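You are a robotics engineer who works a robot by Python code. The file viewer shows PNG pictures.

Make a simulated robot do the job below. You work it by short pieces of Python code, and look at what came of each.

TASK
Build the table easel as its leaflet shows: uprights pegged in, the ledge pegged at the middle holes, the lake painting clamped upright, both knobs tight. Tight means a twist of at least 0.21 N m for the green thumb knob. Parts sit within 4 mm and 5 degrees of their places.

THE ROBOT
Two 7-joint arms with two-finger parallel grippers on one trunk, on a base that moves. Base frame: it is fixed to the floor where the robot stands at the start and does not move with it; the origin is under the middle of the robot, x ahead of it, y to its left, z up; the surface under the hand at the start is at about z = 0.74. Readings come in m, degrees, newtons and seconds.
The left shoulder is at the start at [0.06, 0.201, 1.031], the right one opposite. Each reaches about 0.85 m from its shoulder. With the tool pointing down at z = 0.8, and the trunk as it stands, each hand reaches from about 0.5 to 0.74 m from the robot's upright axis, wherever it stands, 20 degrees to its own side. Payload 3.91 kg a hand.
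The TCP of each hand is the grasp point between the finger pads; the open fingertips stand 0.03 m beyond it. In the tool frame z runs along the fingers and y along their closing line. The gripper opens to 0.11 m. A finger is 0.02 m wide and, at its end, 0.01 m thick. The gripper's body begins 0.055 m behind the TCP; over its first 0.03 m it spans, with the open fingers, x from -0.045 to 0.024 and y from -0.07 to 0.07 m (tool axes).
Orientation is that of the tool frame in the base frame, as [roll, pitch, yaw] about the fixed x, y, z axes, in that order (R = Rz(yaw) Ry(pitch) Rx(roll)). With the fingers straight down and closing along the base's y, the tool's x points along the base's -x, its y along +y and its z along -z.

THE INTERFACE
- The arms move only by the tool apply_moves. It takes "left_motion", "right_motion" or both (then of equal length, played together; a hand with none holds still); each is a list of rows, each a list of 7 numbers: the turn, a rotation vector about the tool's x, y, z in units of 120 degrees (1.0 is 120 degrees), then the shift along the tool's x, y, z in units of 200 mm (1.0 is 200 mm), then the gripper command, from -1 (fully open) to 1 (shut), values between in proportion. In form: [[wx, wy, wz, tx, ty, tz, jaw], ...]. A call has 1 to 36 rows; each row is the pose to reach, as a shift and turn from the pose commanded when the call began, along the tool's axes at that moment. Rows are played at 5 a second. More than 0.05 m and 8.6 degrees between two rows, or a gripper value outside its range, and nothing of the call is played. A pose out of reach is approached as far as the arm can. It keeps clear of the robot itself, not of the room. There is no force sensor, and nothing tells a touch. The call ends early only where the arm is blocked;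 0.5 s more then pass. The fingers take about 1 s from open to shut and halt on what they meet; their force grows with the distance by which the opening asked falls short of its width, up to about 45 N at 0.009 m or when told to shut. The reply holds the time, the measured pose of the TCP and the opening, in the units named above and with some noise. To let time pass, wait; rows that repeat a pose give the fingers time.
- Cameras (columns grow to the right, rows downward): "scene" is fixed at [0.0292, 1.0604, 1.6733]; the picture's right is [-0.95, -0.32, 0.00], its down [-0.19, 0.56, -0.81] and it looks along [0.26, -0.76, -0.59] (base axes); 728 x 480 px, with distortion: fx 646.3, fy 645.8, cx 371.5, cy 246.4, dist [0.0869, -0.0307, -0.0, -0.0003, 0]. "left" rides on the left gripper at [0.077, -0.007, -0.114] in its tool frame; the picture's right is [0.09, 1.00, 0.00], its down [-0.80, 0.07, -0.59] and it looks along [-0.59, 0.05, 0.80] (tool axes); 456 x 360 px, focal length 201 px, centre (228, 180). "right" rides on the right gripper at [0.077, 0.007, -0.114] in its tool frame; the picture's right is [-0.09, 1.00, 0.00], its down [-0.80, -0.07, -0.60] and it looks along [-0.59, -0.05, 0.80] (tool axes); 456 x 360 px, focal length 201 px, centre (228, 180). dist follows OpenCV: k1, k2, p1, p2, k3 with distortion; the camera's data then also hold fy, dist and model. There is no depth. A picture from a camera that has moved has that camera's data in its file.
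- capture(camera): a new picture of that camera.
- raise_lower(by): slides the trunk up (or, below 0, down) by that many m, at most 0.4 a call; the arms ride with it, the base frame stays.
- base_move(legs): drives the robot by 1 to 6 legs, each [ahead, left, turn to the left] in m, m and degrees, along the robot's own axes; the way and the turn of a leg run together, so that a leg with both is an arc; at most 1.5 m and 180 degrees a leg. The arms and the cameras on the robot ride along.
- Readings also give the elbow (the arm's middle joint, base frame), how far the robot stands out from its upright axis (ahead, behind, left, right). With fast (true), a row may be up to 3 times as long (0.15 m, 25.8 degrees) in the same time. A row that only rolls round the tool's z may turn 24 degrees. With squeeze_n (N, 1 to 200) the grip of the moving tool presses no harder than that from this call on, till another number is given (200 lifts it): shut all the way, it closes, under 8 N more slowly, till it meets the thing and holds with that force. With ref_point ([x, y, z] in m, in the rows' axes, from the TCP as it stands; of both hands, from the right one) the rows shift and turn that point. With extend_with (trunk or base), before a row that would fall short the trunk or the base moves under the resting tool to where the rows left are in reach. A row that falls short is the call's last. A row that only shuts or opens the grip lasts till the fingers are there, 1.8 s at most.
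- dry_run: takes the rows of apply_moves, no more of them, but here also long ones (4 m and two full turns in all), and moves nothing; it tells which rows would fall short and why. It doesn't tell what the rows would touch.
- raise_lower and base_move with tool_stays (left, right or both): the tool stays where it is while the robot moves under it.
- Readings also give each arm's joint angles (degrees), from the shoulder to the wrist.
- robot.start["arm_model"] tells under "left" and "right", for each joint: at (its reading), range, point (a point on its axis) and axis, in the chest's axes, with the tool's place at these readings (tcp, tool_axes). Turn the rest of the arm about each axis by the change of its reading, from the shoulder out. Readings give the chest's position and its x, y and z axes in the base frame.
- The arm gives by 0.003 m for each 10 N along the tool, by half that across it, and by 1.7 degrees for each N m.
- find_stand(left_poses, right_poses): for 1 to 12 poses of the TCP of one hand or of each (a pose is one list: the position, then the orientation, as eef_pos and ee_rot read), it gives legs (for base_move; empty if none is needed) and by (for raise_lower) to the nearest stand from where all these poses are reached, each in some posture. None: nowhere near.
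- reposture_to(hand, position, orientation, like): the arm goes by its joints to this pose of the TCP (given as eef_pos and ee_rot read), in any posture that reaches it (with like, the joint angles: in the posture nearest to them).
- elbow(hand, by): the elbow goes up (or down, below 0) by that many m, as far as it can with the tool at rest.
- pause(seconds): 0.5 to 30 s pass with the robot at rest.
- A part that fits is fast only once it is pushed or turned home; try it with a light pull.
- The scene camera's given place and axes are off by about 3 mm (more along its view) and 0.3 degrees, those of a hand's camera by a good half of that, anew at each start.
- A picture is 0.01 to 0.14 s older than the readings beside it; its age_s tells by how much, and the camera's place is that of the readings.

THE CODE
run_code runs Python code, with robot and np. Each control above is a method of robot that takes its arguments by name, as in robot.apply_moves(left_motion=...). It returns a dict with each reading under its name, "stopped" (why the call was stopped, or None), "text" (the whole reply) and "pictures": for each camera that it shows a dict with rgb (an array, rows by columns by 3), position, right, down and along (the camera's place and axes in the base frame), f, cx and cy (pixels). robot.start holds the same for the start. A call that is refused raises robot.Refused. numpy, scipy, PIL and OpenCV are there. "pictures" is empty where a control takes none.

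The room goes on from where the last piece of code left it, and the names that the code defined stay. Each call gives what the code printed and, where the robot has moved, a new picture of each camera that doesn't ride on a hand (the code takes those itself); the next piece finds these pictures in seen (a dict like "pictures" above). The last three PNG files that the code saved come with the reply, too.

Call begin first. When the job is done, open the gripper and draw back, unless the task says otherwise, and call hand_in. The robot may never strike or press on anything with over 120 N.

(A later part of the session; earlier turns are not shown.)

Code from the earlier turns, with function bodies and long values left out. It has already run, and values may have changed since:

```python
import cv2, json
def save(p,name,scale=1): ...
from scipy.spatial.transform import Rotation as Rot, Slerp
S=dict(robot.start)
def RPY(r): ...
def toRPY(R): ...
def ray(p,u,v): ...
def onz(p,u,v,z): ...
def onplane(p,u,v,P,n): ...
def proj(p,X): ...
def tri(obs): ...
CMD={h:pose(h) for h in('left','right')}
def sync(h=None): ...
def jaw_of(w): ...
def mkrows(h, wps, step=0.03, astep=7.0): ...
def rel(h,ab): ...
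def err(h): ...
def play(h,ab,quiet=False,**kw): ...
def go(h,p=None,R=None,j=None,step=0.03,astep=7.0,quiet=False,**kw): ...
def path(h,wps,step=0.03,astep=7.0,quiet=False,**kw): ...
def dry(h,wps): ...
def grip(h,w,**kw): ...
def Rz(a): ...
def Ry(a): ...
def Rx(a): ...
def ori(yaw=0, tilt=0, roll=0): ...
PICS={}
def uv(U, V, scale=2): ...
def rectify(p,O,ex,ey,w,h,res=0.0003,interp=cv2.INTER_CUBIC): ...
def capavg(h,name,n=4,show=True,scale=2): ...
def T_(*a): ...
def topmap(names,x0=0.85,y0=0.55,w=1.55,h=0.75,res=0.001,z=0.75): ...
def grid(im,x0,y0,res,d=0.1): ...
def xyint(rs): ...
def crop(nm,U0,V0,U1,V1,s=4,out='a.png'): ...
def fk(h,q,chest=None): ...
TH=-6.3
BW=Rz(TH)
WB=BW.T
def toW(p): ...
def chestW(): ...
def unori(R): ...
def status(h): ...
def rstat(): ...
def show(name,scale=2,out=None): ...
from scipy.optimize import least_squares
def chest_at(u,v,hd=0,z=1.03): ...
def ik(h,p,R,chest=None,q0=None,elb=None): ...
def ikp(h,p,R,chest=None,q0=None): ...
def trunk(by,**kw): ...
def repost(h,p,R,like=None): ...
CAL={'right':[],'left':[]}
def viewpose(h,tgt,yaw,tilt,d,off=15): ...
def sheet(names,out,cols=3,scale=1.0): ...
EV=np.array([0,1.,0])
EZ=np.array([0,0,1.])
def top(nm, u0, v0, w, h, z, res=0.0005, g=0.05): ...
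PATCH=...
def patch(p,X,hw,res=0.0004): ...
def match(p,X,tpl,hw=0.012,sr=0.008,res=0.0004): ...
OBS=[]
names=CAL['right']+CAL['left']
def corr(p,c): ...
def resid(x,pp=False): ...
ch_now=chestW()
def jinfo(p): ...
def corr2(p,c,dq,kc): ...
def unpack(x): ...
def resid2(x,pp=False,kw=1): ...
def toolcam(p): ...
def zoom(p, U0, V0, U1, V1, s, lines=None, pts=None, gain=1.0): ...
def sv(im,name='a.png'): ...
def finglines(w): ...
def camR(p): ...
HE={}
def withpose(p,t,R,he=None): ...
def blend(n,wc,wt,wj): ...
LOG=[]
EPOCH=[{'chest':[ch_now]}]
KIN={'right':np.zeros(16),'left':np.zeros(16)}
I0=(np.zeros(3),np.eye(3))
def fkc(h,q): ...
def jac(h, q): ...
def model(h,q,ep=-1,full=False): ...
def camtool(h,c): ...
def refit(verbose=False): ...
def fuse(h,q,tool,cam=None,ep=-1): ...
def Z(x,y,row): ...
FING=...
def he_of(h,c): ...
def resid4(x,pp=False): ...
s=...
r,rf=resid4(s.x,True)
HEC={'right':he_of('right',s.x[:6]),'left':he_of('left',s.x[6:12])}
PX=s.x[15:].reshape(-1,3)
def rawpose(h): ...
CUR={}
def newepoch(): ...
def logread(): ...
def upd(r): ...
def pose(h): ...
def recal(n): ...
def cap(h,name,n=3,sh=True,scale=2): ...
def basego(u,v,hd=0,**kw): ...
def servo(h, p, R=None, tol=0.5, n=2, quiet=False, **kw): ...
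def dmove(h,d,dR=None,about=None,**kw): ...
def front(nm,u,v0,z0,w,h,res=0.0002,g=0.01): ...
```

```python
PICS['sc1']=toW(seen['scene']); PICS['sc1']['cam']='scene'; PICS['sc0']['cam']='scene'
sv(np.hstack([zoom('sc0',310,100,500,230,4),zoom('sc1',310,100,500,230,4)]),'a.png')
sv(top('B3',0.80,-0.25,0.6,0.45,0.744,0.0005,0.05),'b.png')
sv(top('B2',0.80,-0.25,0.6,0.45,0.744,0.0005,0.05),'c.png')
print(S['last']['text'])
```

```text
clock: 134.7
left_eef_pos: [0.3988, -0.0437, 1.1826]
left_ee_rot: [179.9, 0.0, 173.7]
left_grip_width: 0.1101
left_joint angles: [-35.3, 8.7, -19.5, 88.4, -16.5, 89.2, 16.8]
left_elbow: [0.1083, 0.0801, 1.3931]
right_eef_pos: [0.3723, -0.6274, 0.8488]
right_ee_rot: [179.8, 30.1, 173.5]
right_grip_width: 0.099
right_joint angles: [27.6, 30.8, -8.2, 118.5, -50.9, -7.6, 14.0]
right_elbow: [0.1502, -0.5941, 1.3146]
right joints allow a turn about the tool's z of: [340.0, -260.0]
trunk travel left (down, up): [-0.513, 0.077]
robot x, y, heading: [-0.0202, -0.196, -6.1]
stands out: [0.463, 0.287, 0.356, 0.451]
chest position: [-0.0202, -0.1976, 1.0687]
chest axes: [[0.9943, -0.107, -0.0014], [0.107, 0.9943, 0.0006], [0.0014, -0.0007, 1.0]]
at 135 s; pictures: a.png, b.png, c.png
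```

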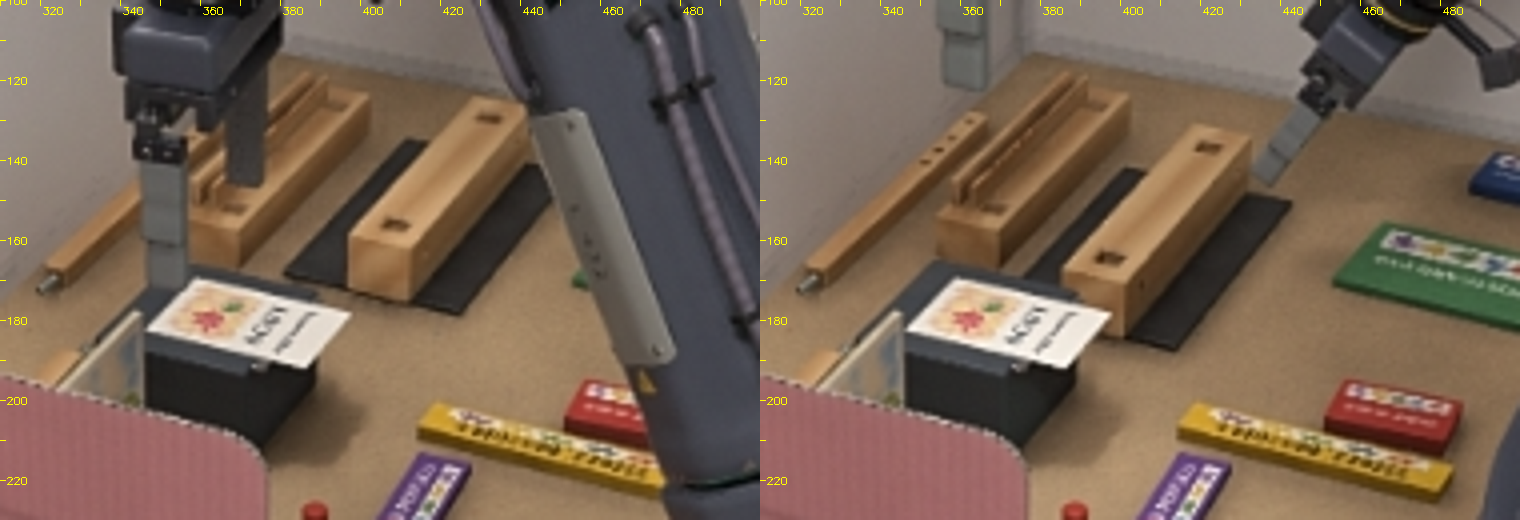

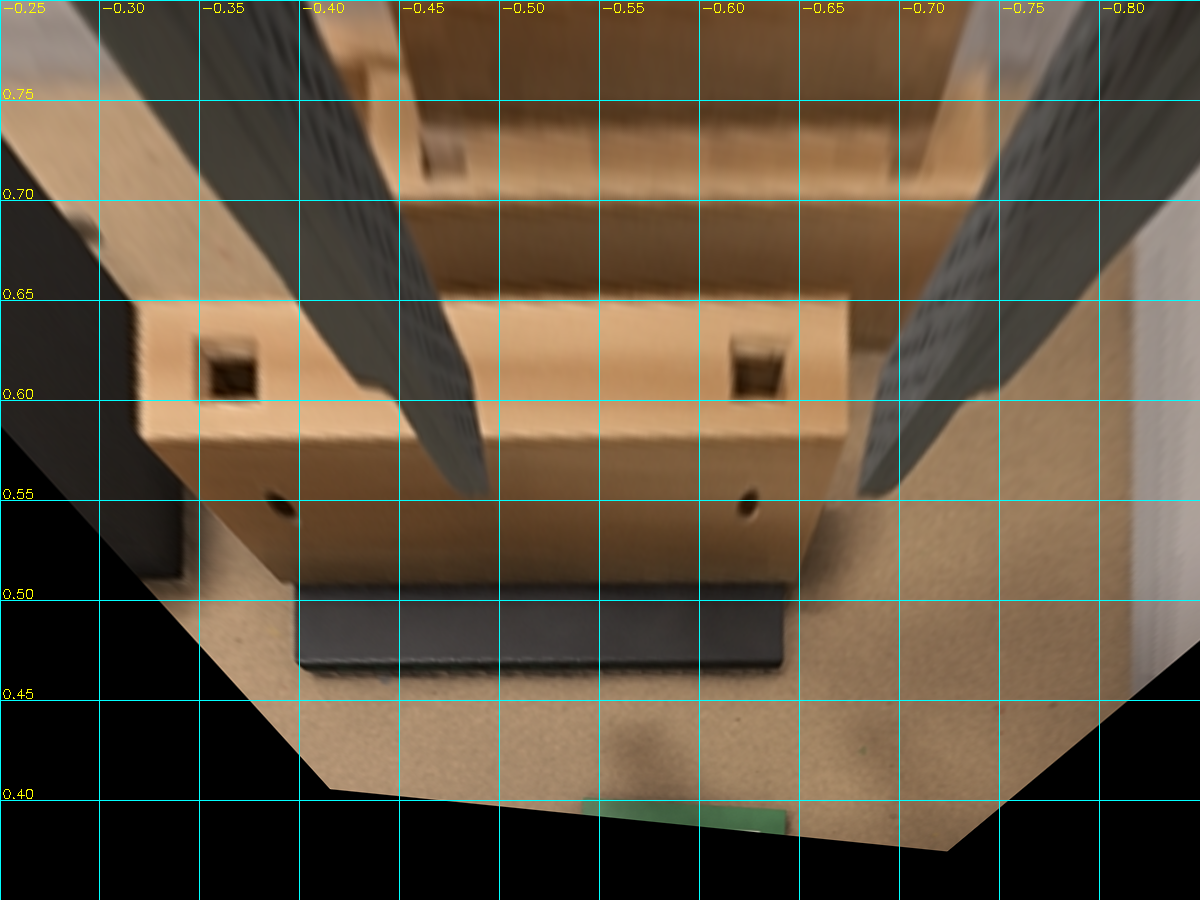

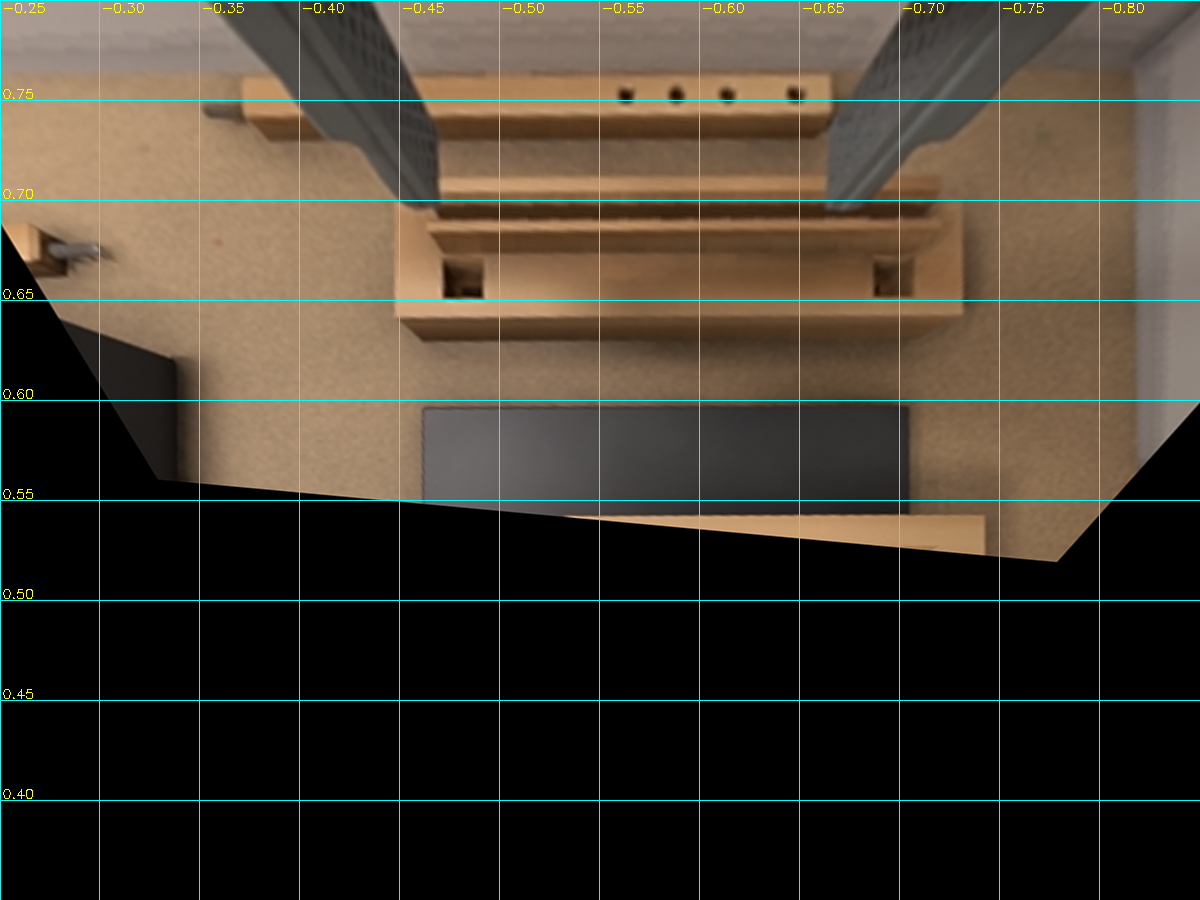

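```python
upd(robot.pause(seconds=2))
cap('right','B4',sh=False)
go('right',[0.46,-0.53,0.90],ori(0,25)); cap('right','B5')
go('right',[0.56,-0.52,0.92],ori(0,0)); cap('right','B6')
print(np.abs(PICS['B4']['rgb'].astype(int)-PICS['B3']['rgb']).mean())
sv(top('B6',0.61,-0.37,0.3,0.16,0.788,0.0002,0.01),'a.png')
```

```text
right W [ 0.4573 -0.5311  0.903 ] z [ 0.42  -0.001 -0.908] y [0.004 1.    0.   ] w 0.099 err [-2.7 -1.1  3. ] [ 0.   0.2 -0.3] q [19.6, 23.8, -1.4, 117.7, -45.0, 11.0, 17.6] elb [ 0.187 -0.549  1.342]
right W [ 0.5581 -0.5219  0.9205] z [-0.004  0.001 -1.   ] y [0.    1.    0.001] w 0.099 err [-1.9 -1.9  0.5] [ 0.1  0.2 -0. ] q [18.2, 43.9, 12.0, 75.2, -32.1, 62.1, 5.9] elb [ 0.284 -0.55   1.273]
2.694793697205978
at 139 s; pictures: scene, B5.png, B6.png, a.png
```

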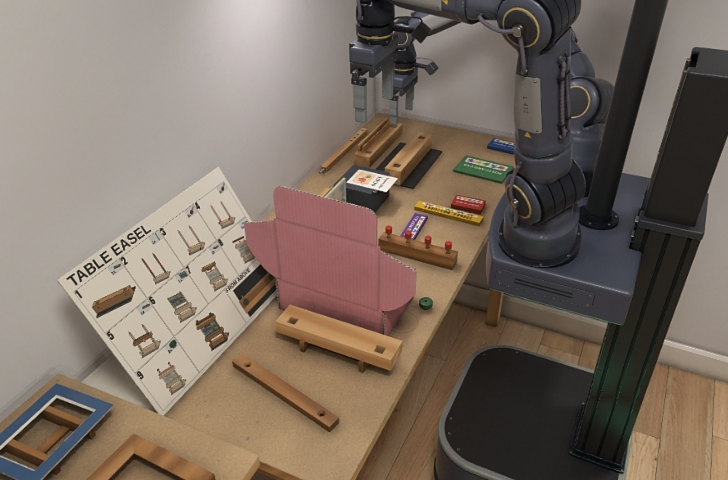

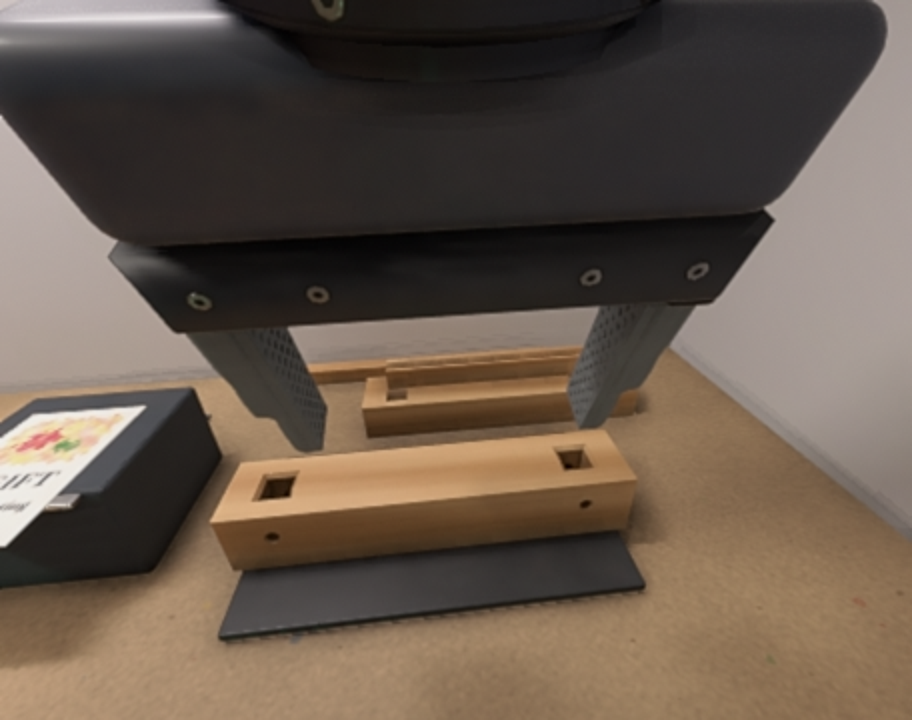

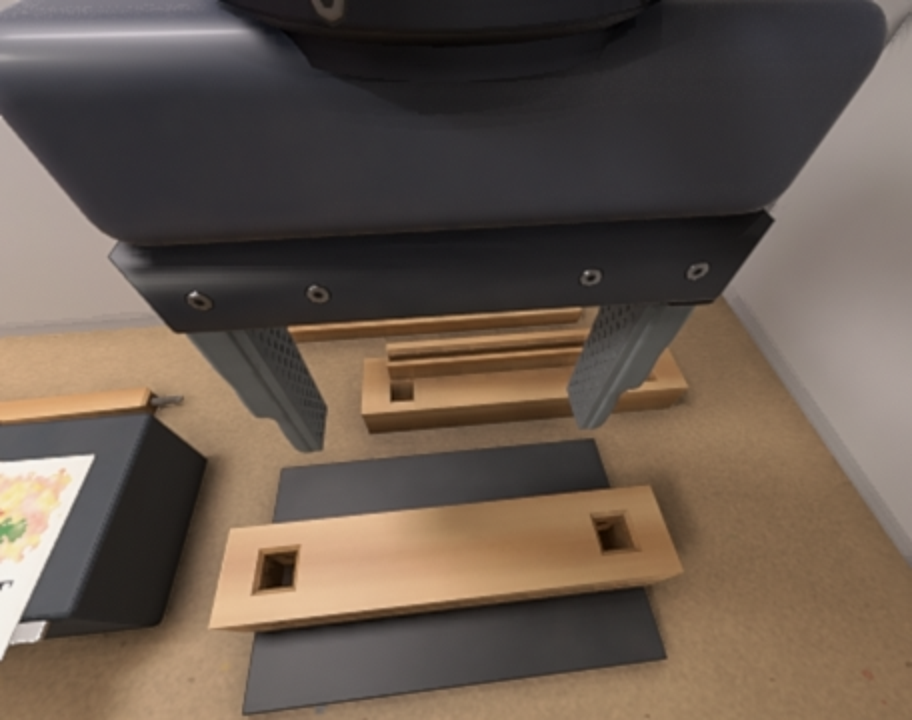

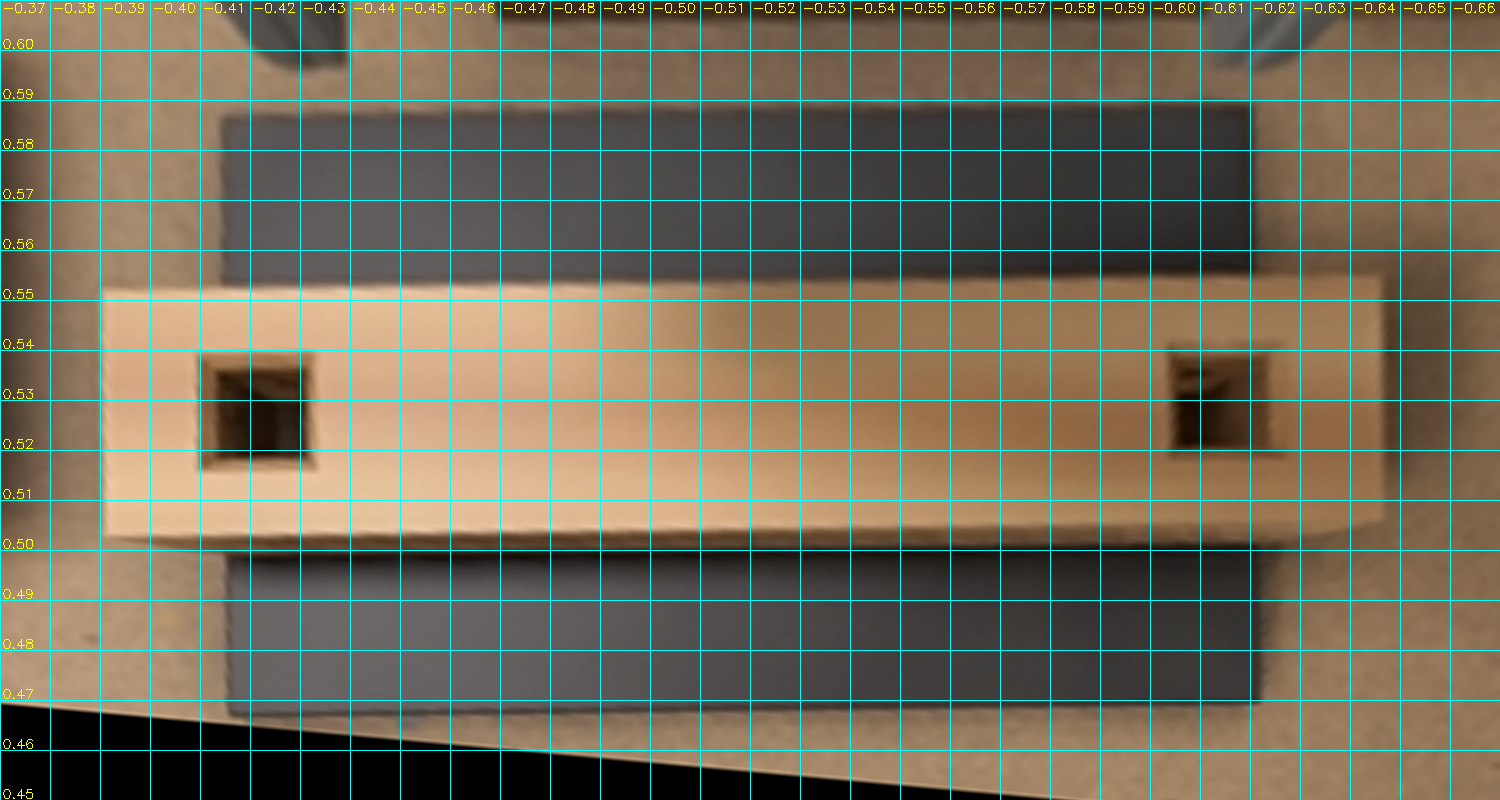

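```python
from scipy.ndimage import map_coordinates
def Box(c,R,lo,hi): return (np.array(c,float),R,np.array(lo,float),np.array(hi,float))
def boxedges(b):
    c,R,lo,hi=b; E=[]
    for ax in range(3):
        o=[i for i in range(3) if i!=ax]
        for s0 in(0,1):
            for s1 in(0,1):
                a=np.zeros(3); a[o[0]]=(lo,hi)[s0][o[0]]; a[o[1]]=(lo,hi)[s1][o[1]]; b_=a.copy(); a[ax]=lo[ax]; b_[ax]=hi[ax]
                E.append((c+R@a,c+R@b_))
    return E
def occl(o,X,boxes,eps=0.0003):
    hid=np.zeros(len(X),bool)
    for c,R,lo,hi in boxes:
        oo=R.T@(o-c); D=(X-o)@R; D=np.where(np.abs(D)<1e-12,1e-12,D)
        t1=(lo+eps-oo)/D; t2=(hi-eps-oo)/D
        tn=np.minimum(t1,t2).max(1); tf=np.maximum(t1,t2).min(1)
        hid|=(tn<tf)&(tf>0)&(tn<1)
    return hid
def handboxes(t,R,w,m=0.002):
    B=[Box(t,R,[-0.045-m,-0.075,-0.17],[0.025+m,0.075,-0.055+m])]
    for s in(1,-1):
        a,b=sorted([s*(w/2-m+0.001),s*(w/2+0.011+m)]); B.append(Box(t,R,[-0.01-m,a,-0.06],[0.01+m,b,0.03+m]))
        a,b=sorted([s*(w/2),s*(w/2+0.02+m)]); B.append(Box(t,R,[-0.01-m,a,-0.06],[0.01+m,b,0.002+m]))
    return B
def circ(c,a,b,r,n=12):
    P=[np.array(c)+r*(np.cos(t)*a+np.sin(t)*b) for t in np.linspace(0,2*np.pi,n+1)]; return list(zip(P[:-1],P[1:]))
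def rect(c,a,b,ha,hb):
    P=[np.array(c)+i*ha*a+j*hb*b for i,j in((1,1),(1,-1),(-1,-1),(-1,1),(1,1))]; return list(zip(P[:-1],P[1:]))
def samples(p,E,boxes,sp=2.5,extra=()):
    idx=[];ts=[]
    for k,(a,b) in enumerate(E):
        if min((a-p['position'])@p['along'],(b-p['position'])@p['along'])<0.02: continue
        q=proj(p,[a,b]); L=np.linalg.norm(q[1]-q[0]); n=int(np.clip(L/sp,1,40))
        mg=min(0.5,2.0/max(L,1e-6))
        for t in (np.linspace(mg,1-mg,n) if n>1 else [0.5]): idx.append(k);ts.append(t)
    idx=np.array(idx);ts=np.array(ts); A=np.array([e[0] for e in E]);B=np.array([e[1] for e in E])
    X=A[idx]+(B[idx]-A[idx])*ts[:,None]; q=proj(p,X); H,W_=p['rgb'].shape[:2]
    bx=list(boxes)+list(extra)+(handboxes(*p['tool'],p['w']) if 'tool' in p else [])+list(p.get('occ',[]))
    ok=~occl(p['position'],X,bx)&(q[:,0]>4)&(q[:,0]<W_-4)&(q[:,1]>4)&(q[:,1]<H-4)
    return idx[ok],ts[ok]
def fitmodel(pics,fn,x0,sig,radii=(4,2.5,1.5,1.5),thr=6,verbose=True,extra=()):
    # fn(x,p) -> (edges, occluding boxes)
    pics=[PICS[p] if isinstance(p,str) else p for p in pics]; x=np.array(x0,float); x0=x.copy(); sig=np.array(sig,float); fr=sig>0
    for rad in radii:
        M=[]
        for p in pics:
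            E,bx=fn(x,p); idx,ts=samples(p,E,bx,extra=extra)
            if len(idx)==0: continue
            A=np.array([e[0] for e in E])[idx];B=np.array([e[1] for e in E])[idx]; X=A+(B-A)*ts[:,None]
            q=proj(p,X); d=proj(p,X+(B-A)*0.01)-q; d/=np.linalg.norm(d,axis=1)[:,None]+1e-12; n=np.stack([-d[:,1],d[:,0]],1)
            s=np.arange(-rad-1,rad+1.01,0.25); G=q[:,None,:]+s[None,:,None]*n[:,None,:]-0.5
            im=p['rgb'].astype(float); prof=np.stack([map_coordinates(im[...,c],[G[...,1],G[...,0]],order=1,mode='nearest') for c in range(3)],-1)
            g=np.linalg.norm(prof[:,6:]-prof[:,:-6],axis=-1); ss=s[3:-3]
            gw=g*np.exp(-0.5*(ss/(rad*1.2))**2); k=gw.argmax(1); ar=np.arange(len(k))
            for it in range(3):
                kk=np.clip(k,1,len(ss)-2); k=np.where(g[ar,kk+1]>g[ar,kk],kk+1,np.where(g[ar,kk-1]>g[ar,kk],kk-1,kk))
            ok=(k>0)&(k<len(ss)-1)&(g[ar,k]>thr); kk=np.clip(k,1,len(ss)-2)
            den=g[ar,kk-1]-2*g[ar,kk]+g[ar,kk+1]; off=ss[kk]+0.25*np.clip(0.5*(g[ar,kk-1]-g[ar,kk+1])/np.where(np.abs(den)<1e-9,-1e-9,den),-1,1)
            wgt=np.clip(g[ar,k]/30,0.2,1)
            M.append((p,idx[ok],ts[ok],(q+off[:,None]*n)[ok],n[ok],wgt[ok]))
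        def res(y,raw=False):
            xx=x.copy(); xx[fr]=x0[fr]+y*sig[fr]; r=[]
            for p,idx,ts,qq,n,w in M:
                E,_=fn(xx,p); A=np.array([e[0] for e in E])[idx];B=np.array([e[1] for e in E])[idx]
                r.append(((proj(p,A+(B-A)*ts[:,None])-qq)*n).sum(1)*(1 if raw else w) if len(idx) else np.zeros(0))
            return r if raw else np.concatenate(r+[y*0.5])
        s_=least_squares(res,(x[fr]-x0[fr])/sig[fr],loss='soft_l1',f_scale=0.35,max_nfev=12); x[fr]=x0[fr]+s_.x*sig[fr]
    if verbose: print('fit n/med',[(len(r),round(float(np.median(np.abs(r))),2)) for r in res(s_.x,True) if len(r)])
    return x
def overlay(p,fn,x,s=None,mg=12,gain=1.2,maxw=1500,maxh=700,extra=(),win=None):
    p=PICS[p] if isinstance(p,str) else p; E,bx=fn(x,p); idx,ts=samples(p,E,bx,sp=1.5,extra=extra)
    A=np.array([e[0] for e in E])[idx];B=np.array([e[1] for e in E])[idx]; X=A+(B-A)*ts[:,None]
    fl=p['rgb'].shape[1]==456; q=proj(p,X); H,W_=p['rgb'].shape[:2]
    if fl: q=np.array([456,360])-q
    U0,V0=np.maximum(q.min(0)-mg,0).astype(int); U1,V1=np.minimum(q.max(0)+mg,[W_,H]).astype(int)
    if win: U0,V0,U1,V1=win
    s=s or int(max(1,min(10,maxw//(U1-U0),maxh//(V1-V0)))); im=zoom(p,int(U0),int(V0),int(U1),int(V1),int(s),gain=gain)
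    for a in (q-[U0,V0])*s-0.5: cv2.circle(im,(int(round(a[0]*16)),int(round(a[1]*16))),12,(0,255,0),-1,cv2.LINE_AA,4)
    return im
def stack(ims,name='a.png',horiz=False):
    if horiz: H=max(i.shape[0] for i in ims); sv(np.hstack([np.pad(i,((0,H-i.shape[0]),(0,4),(0,0))) for i in ims]),name)
    else: W_=max(i.shape[1] for i in ims); sv(np.vstack([np.pad(i,((0,4),(0,W_-i.shape[1]),(0,0))) for i in ims]),name)
def basemodel(x,p=None):
    u,v,yaw,zt,hl,hf,hb,sp,hs,zh,pf,pb,pl,zp,rh=x; R=Rz(yaw); c=np.array([u,v,0]); a,b=R[:,0],R[:,1]
    B1=Box(c,R,[-hf,-hl,zp],[hb,hl,zt]); B2=Box(c,R,[-pf,-pl,0.74],[pb,pl,zp])
    E=boxedges(B1)+rect(c+EZ*zp+a*(pb-pf)/2,a,b,(pf+pb)/2,pl)[:2]+rect(c+EZ*zp+a*(pb-pf)/2,a,b,(pf+pb)/2,pl)[3:]
    for s in(1,-1): E+=rect(c+b*s*sp+EZ*zt,a,b,hs,hs)+circ(c+b*s*sp-a*hf+EZ*zh,b,EZ,rh)
    return E,[B1,B2]
xb=[0.529,-0.519,0.7,0.788,0.127,0.0245,0.0245,0.097,0.0115,0.772,0.065,0.077,0.121,0.744,0.004]
xb=fitmodel(['B4','B5','B6'],basemodel,xb,[.003,.003,1]+[0.002]*12); print(xb)
stack([overlay(n,basemodel,xb,s=5) for n in('B4','B5','B6')])
```

```text
fit n/med [(226, 0.28), (274, 0.24), (320, 0.35)]
[ 0.5271 -0.5183  0.6143  0.7924  0.1252  0.0232  0.0252  0.0939  0.0091  0.7758  0.065   0.078   0.1194  0.7487  0.0036]
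at 139 s; pictures: none, as the robot has not moved
```

View /workdir/runs/start0/a.png

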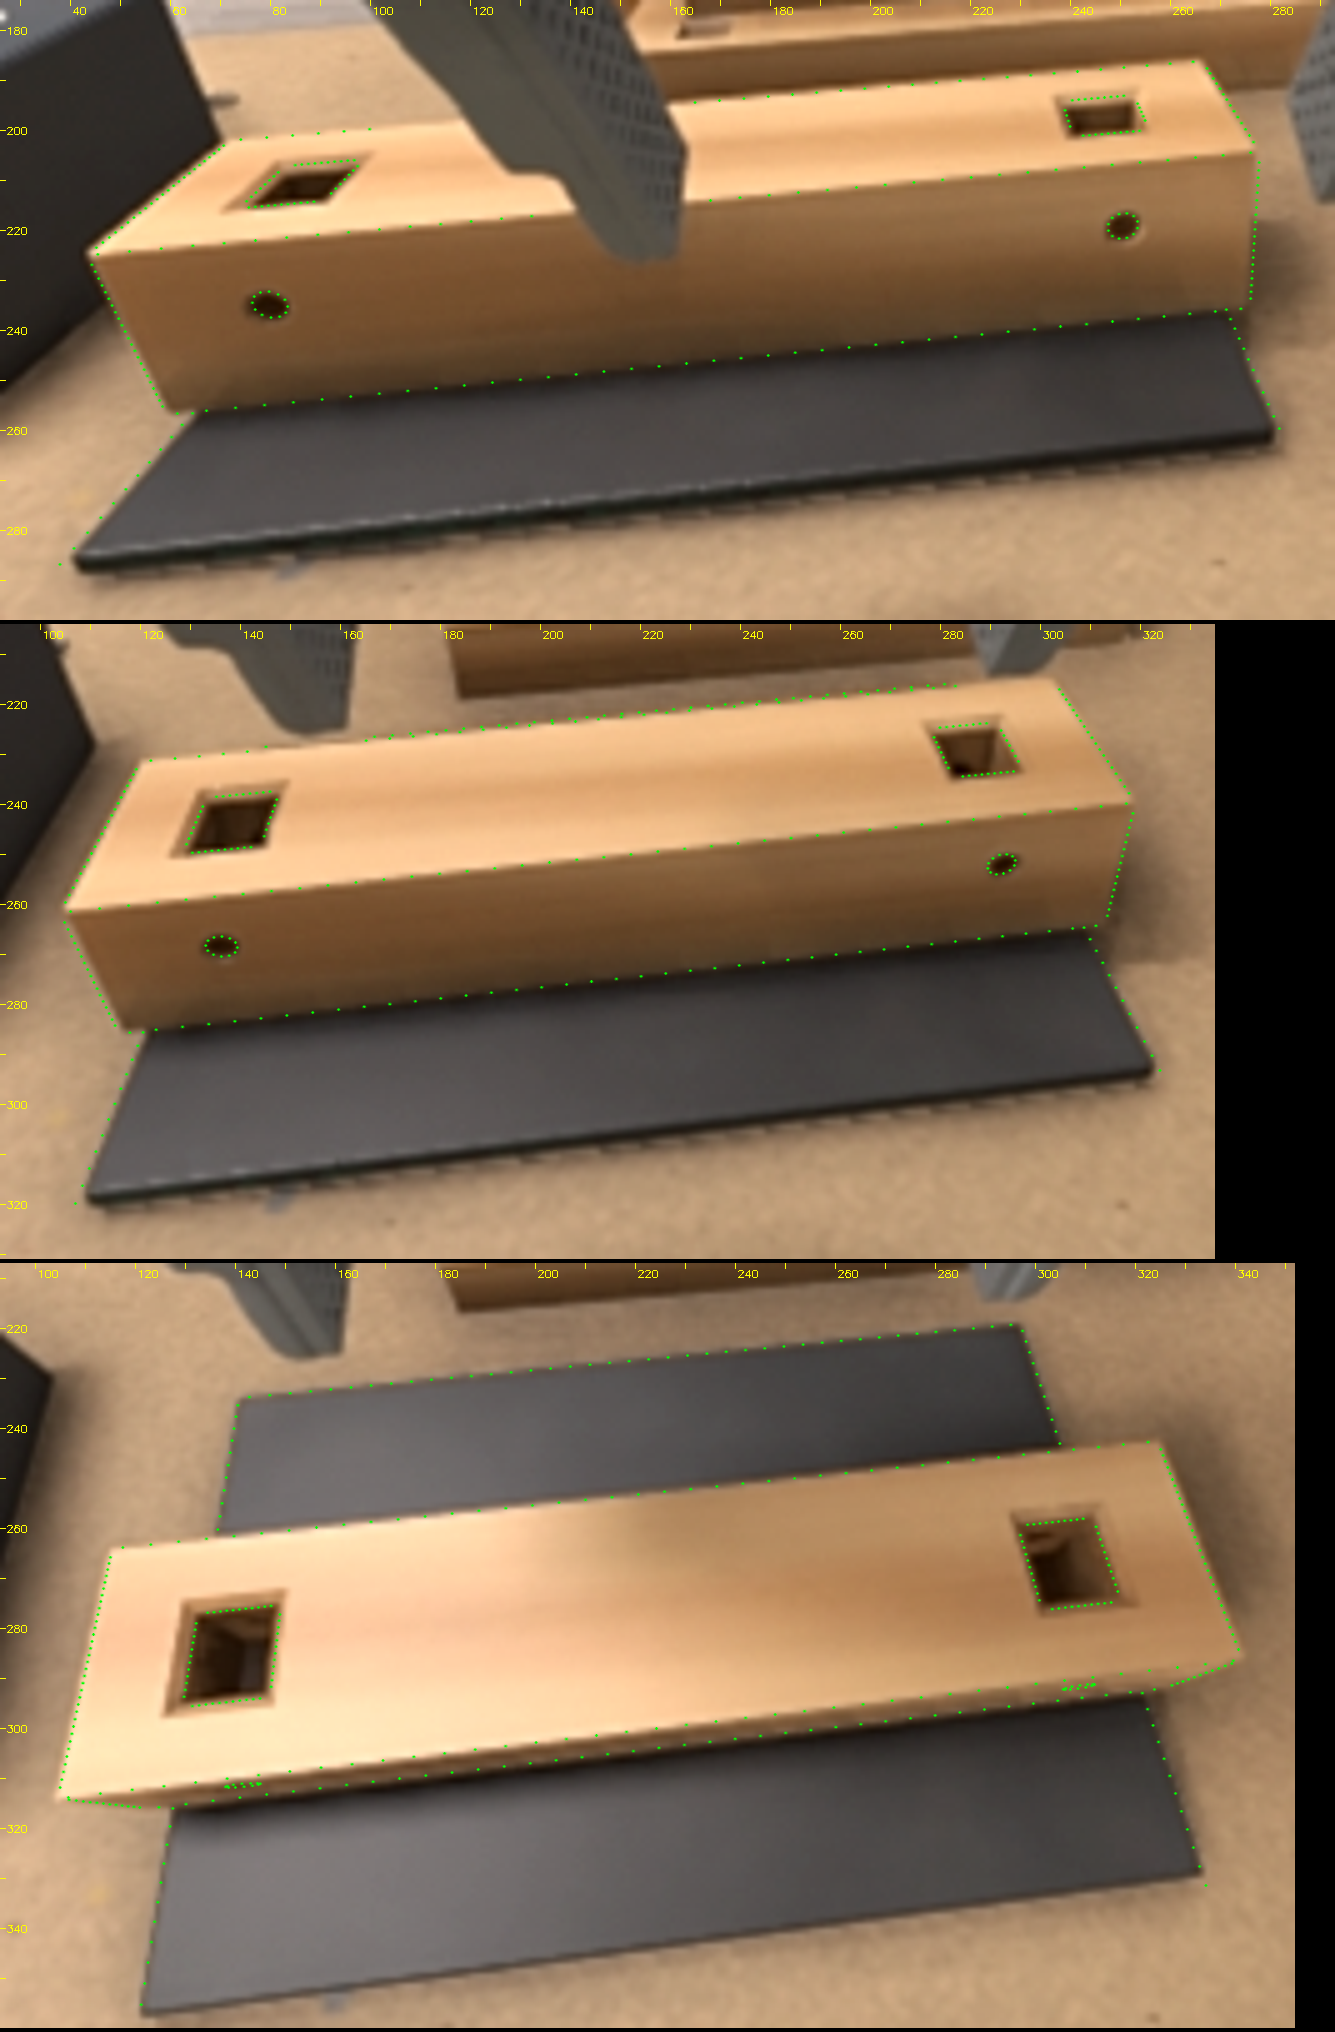

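```python
go('right',[0.50,-0.45,1.05],ori(0,0))
basego(0.03,-0.30,0)
ikp('right',[0.655,-0.585,0.78],ori(90,0)); ikp('right',[0.655,-0.585,0.78],ori(-90,0)); ikp('right',[0.75,-0.51,0.78],ori(0,27))
ikp('right',[0.545,-0.74,0.78],ori(0,0))
go('right',[0.63,-0.44,0.92],ori(-90,15)); cap('right','G1')
go('right',[0.63,-0.62,0.90],ori(-90,0)); cap('right','G2')
```

```text
right W [ 0.4978 -0.4495  1.048 ] z [ 0.001  0.    -1.   ] y [0.002 1.    0.   ] w 0.099 err [-2.2  0.5 -2. ] [ 0.  -0.  -0.1] q [8.6, 26.1, 14.8, 85.9, -27.8, 72.5, 14.5] elb [ 0.206 -0.527  1.344]
(new stand)
robot W [ 0.0294 -0.3012] 0.1 chest z 1.0689 [-0.514, 0.076] [0.544, 0.287, 0.356, 0.398]
right err 0.0 q [ 20.  71.  21.  54. -47.  61. -78.] elbow [ 0.389 -0.643  1.138] wrist [ 0.655 -0.585  0.985]
right err 0.0 q [  7.  69.  -7.  54. -16.  54.  90.] elbow [ 0.402 -0.583  1.168] wrist [ 0.655 -0.585  0.985]
right err 0.0 q [  6.  74.   3.  55. -41.  28.  22.] elbow [ 0.412 -0.565  1.148] wrist [ 0.657 -0.51   0.963]
right err 0.0 q [ 34.  55.   9.  74. -35.  47.  -6.] elbow [ 0.318 -0.716  1.198] wrist [ 0.545 -0.74   0.985]
right W [ 0.6288 -0.4405  0.9173] z [-0.001 -0.263 -0.965] y [ 1.     0.003 -0.001] w 0.099 err [-1.2 -0.5 -2.7] [-0.3  0.1  0.1] q [-17.5, 59.5, -8.6, 63.5, -29.1, 68.4, 116.0] elb [ 0.368 -0.479  1.261]
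right W [ 0.6298 -0.6192  0.8997] z [ 0.004  0.001 -1.   ] y [1.    0.003 0.004] w 0.099 err [-0.2  0.8 -0.3] [ 0.  -0.2  0.2] q [9.3, 51.8, -1.5, 63.8, -21.0, 62.0, 89.1] elb [ 0.35  -0.617  1.253]
at 149 s; pictures: scene, G1.png, G2.png
```

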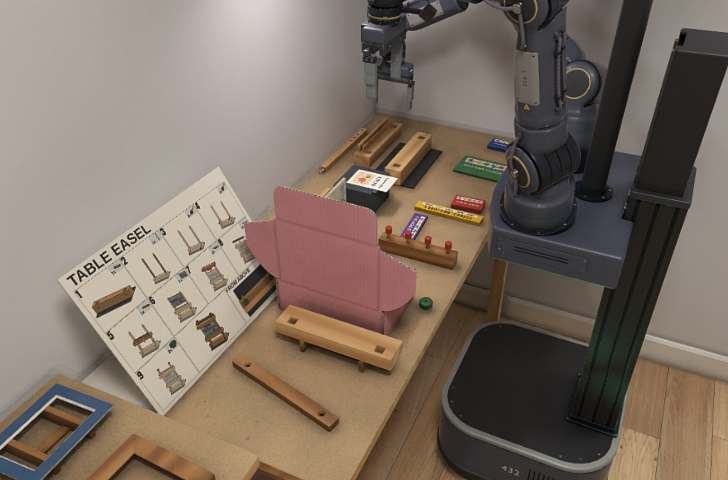

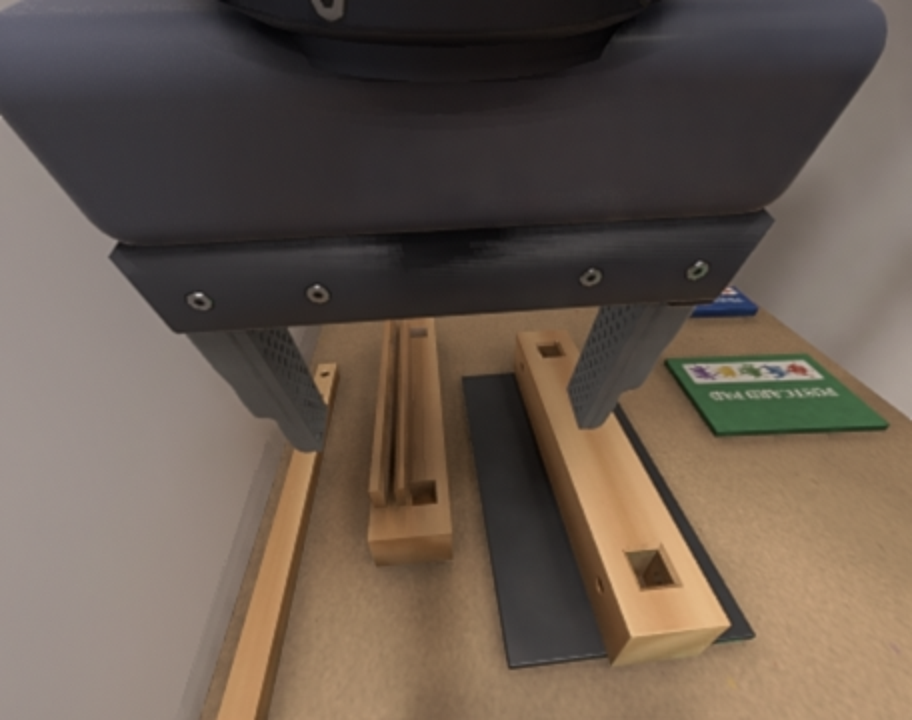

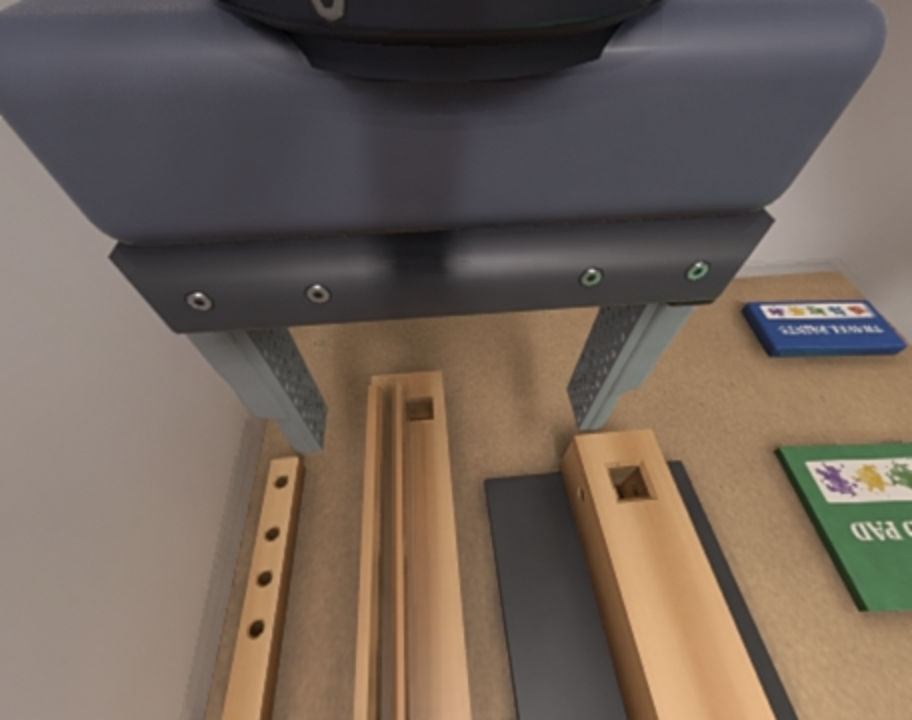

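```python
def basemodel(x,p=None):
    u,v,yaw,zt,hl,hf,sp,zh,pf,pb,pl,zp,rh=x; R=Rz(yaw); c=np.array([u,v,0]); a,b=R[:,0],R[:,1]
    B1=Box(c,R,[-hf,-hl,zp],[hf,hl,zt]); B2=Box(c,R,[-pf,-pl,0.74],[pb,pl,zp])
    rr=rect(c+EZ*zp+a*(pb-pf)/2,a,b,(pf+pb)/2,pl)
    E=boxedges(B1)+rr[:2]+rr[3:]
    for s in(1,-1): E+=circ(c+b*s*sp-a*hf+EZ*zh,b,EZ,rh)
    return E,[B1,B2]
xb=np.array([0.528,-0.5183,0.61,0.792,0.125,0.024,0.094,0.776,0.065,0.078,0.1194,0.748,0.0036])
xb=fitmodel(['B4','B5','B6','G1','G2'],basemodel,xb,[.003,.003,1]+[0.002]*10); print(xb)
for ns in(['B4','B5','B6'],['G1','G2'],['G1'],['G2']): print(fitmodel(ns,basemodel,xb,[.003,.003,1]+[0]*10)[:3])
# ledge: own frame: origin between the holes on the underside, +x to the groove side
def ledgegeo(c,R,g):
    hl,back,fr,ht,sp,hs,r0,r1,r2,r3,rh,rl=g; a,b,z=R.T
    B=[Box(c,R,[-back,-hl,0],[fr,hl,ht]),Box(c,R,[r0,-rl,ht],[r1,rl,rh]),Box(c,R,[r2,-rl,ht],[r3,rl,rh])]
    E=sum([boxedges(x) for x in B],[])
    for s in(1,-1): E+=rect(c+b*s*sp+z*ht,a,b,hs,hs)
    return E,B
def ledgemodel(x,p=None): return ledgegeo(np.array([x[0],x[1],0.74]),Rz(x[2]),x[3:])
xl=[0.648,-0.585,0.2,0.125,0.018,0.034,0.035,0.095,0.009,0.011,0.016,0.027,0.033,0.055,0.105]
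xl=fitmodel(['B2','B5','B6','G1','G2'],ledgemodel,xl,[.003,.003,1]+[0.003]*12,extra=basemodel(xb)[1]); print(xl)
stack([overlay(n,ledgemodel,xl,extra=basemodel(xb)[1],maxh=400) for n in('B2','B5','B6')])
stack([overlay(n,ledgemodel,xl,extra=basemodel(xb)[1],maxh=1100) for n in('G1','G2')],'b.png',True)
```

```text
fit n/med [(193, 0.3), (235, 0.31), (268, 0.54), (229, 0.62), (113, 0.3)]
[ 0.5286 -0.5183  0.5413  0.7922  0.1248  0.0243  0.0943  0.7755  0.065   0.0783  0.12    0.7475  0.0036]
fit n/med [(193, 0.34), (236, 0.3), (264, 0.32)]
[ 0.5283 -0.5183  0.6255]
fit n/med [(232, 0.29), (114, 0.54)]
[ 0.5292 -0.5184  0.2746]
fit n/med [(232, 0.16)]
[ 0.5297 -0.5185  0.5129]
fit n/med [(115, 0.18)]
[ 0.5283 -0.5178  0.6729]
fit n/med [(376, 0.35), (264, 0.19), (220, 0.24), (258, 0.54), (258, 0.46)]
[ 0.6488 -0.5858  0.1129  0.1254  0.018   0.0336  0.0336  0.0952  0.0094  0.0103  0.0139  0.0254  0.0315  0.0528  0.1045]
at 149 s; pictures: a.png, b.png
```

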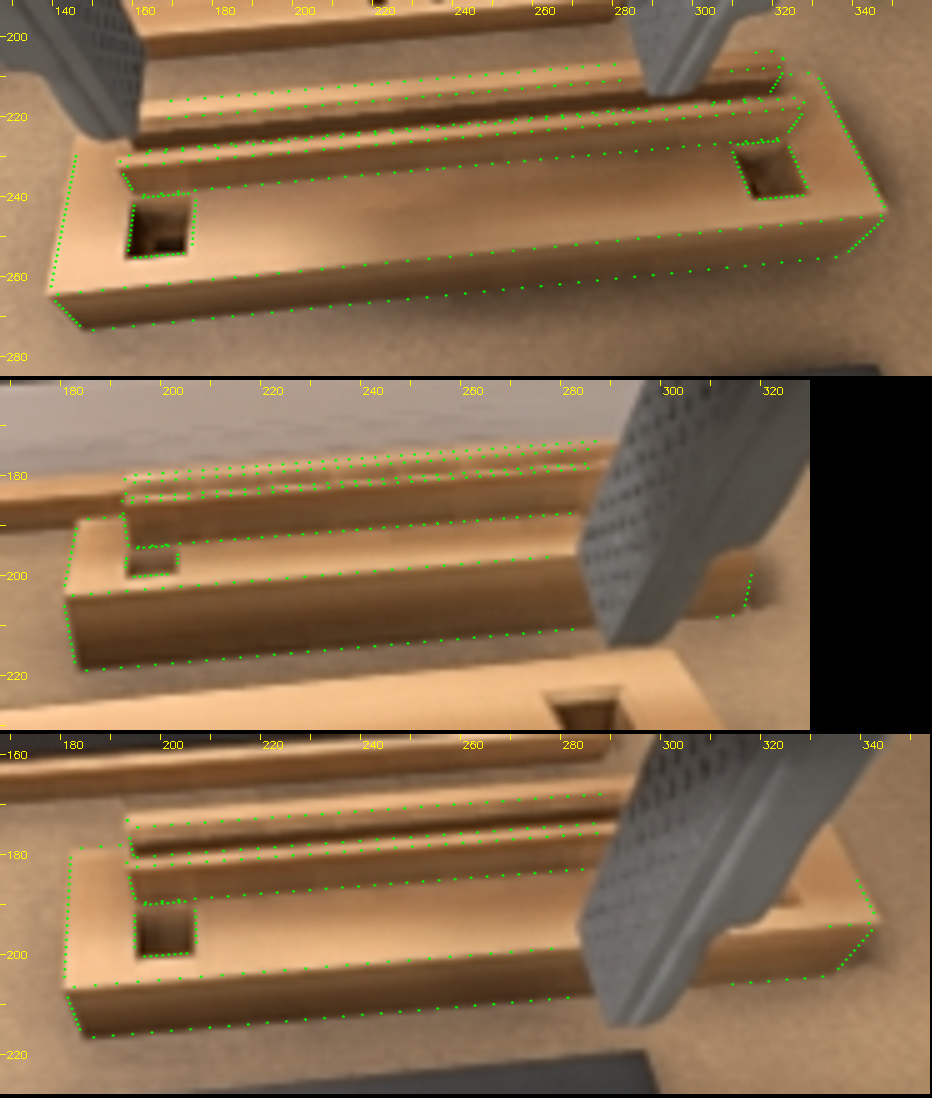

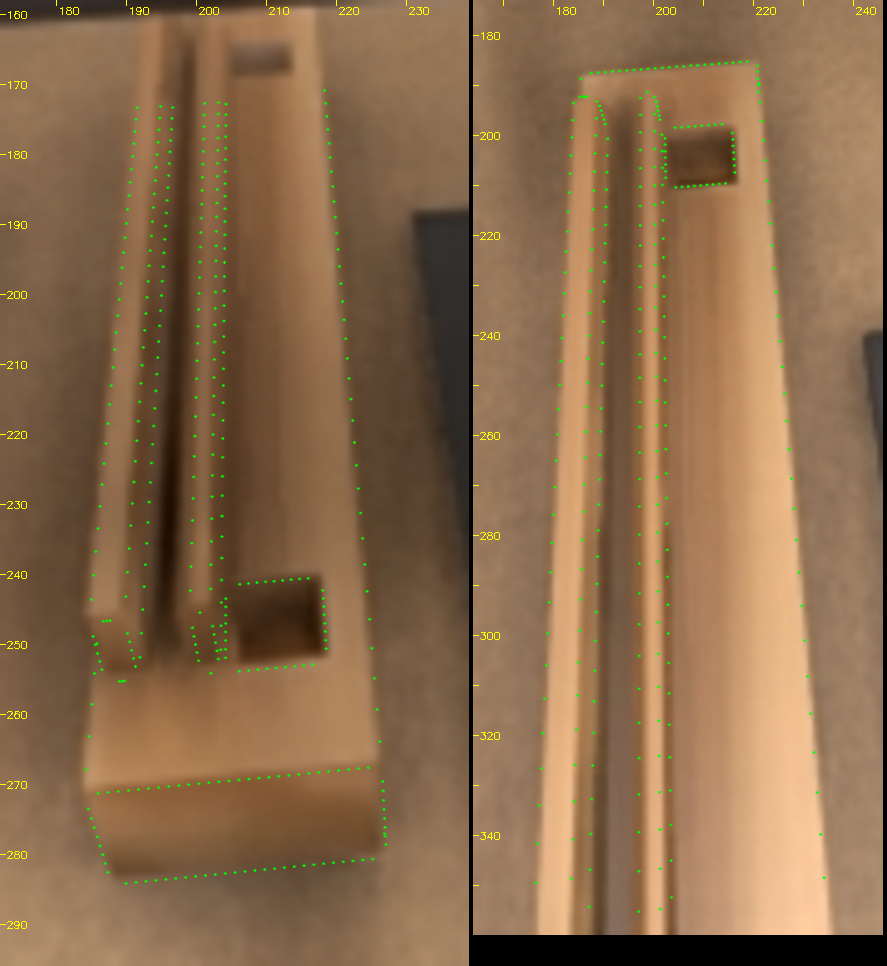

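```python
def settle(t=0.5): upd(robot.pause(seconds=t))
grip('right',0.074,quiet=True)
servo('right',[0.6566,-0.586,0.84],ori(-90,0))
servo('right',[0.6566,-0.586,0.785],ori(-90,0),step=0.015,n=1)
cap('right','t1')
grip('right',0.0,squeeze_n=30)
dmove('right',[0,0,0.02],step=0.01); dmove('right',[0,0,0.09])
cap('right','t2')
```

```text
right W [ 0.6566 -0.5866  0.8404] z [-0.     0.002 -1.   ] y [ 1.     0.003 -0.   ] w 0.0741 err [1.2 0.1 0.5] [ 0.3 -0.2 -0. ] q [7.6, 62.2, -2.2, 56.7, -20.7, 59.6, 91.5] elb [ 0.385 -0.596  1.207]
right W [ 0.6579 -0.5865  0.7853] z [-0.001 -0.007 -1.   ] y [ 1.     0.004 -0.001] w 0.0741 err [ 2.5 -0.4  0.8] [-0.1 -0.2  0.2] q [8.8, 68.4, -3.3, 54.6, -20.9, 55.1, 91.6] elb [ 0.398 -0.59   1.169]
right W [ 0.658  -0.5864  0.7853] z [-0.003 -0.006 -1.   ] y [ 1.     0.003 -0.003] w 0.0506 err [ 2.7 -0.2  0.8] [-0.1 -0.1  0.2] q [8.8, 68.5, -3.3, 54.4, -20.8, 55.3, 91.6] elb [ 0.398 -0.59   1.169]
right W [ 0.6576 -0.5867  0.8049] z [-0.003 -0.007 -1.   ] y [ 1.     0.003 -0.003] w 0.0506 err [ 2.2 -0.5  0.4] [-0.1 -0.   0.2] q [8.1, 66.3, -3.4, 55.2, -20.5, 56.9, 91.5] elb [ 0.394 -0.591  1.182]
right W [ 0.6559 -0.5849  0.8961] z [-0.003 -0.006 -1.   ] y [ 1.     0.003 -0.003] w 0.0506 err [0.5 1.2 1.7] [-0.1 -0.   0.2] q [5.7, 57.0, -1.6, 56.8, -20.9, 65.4, 92.0] elb [ 0.37  -0.593  1.232]
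at 156 s; pictures: scene, t1.png, t2.png
```

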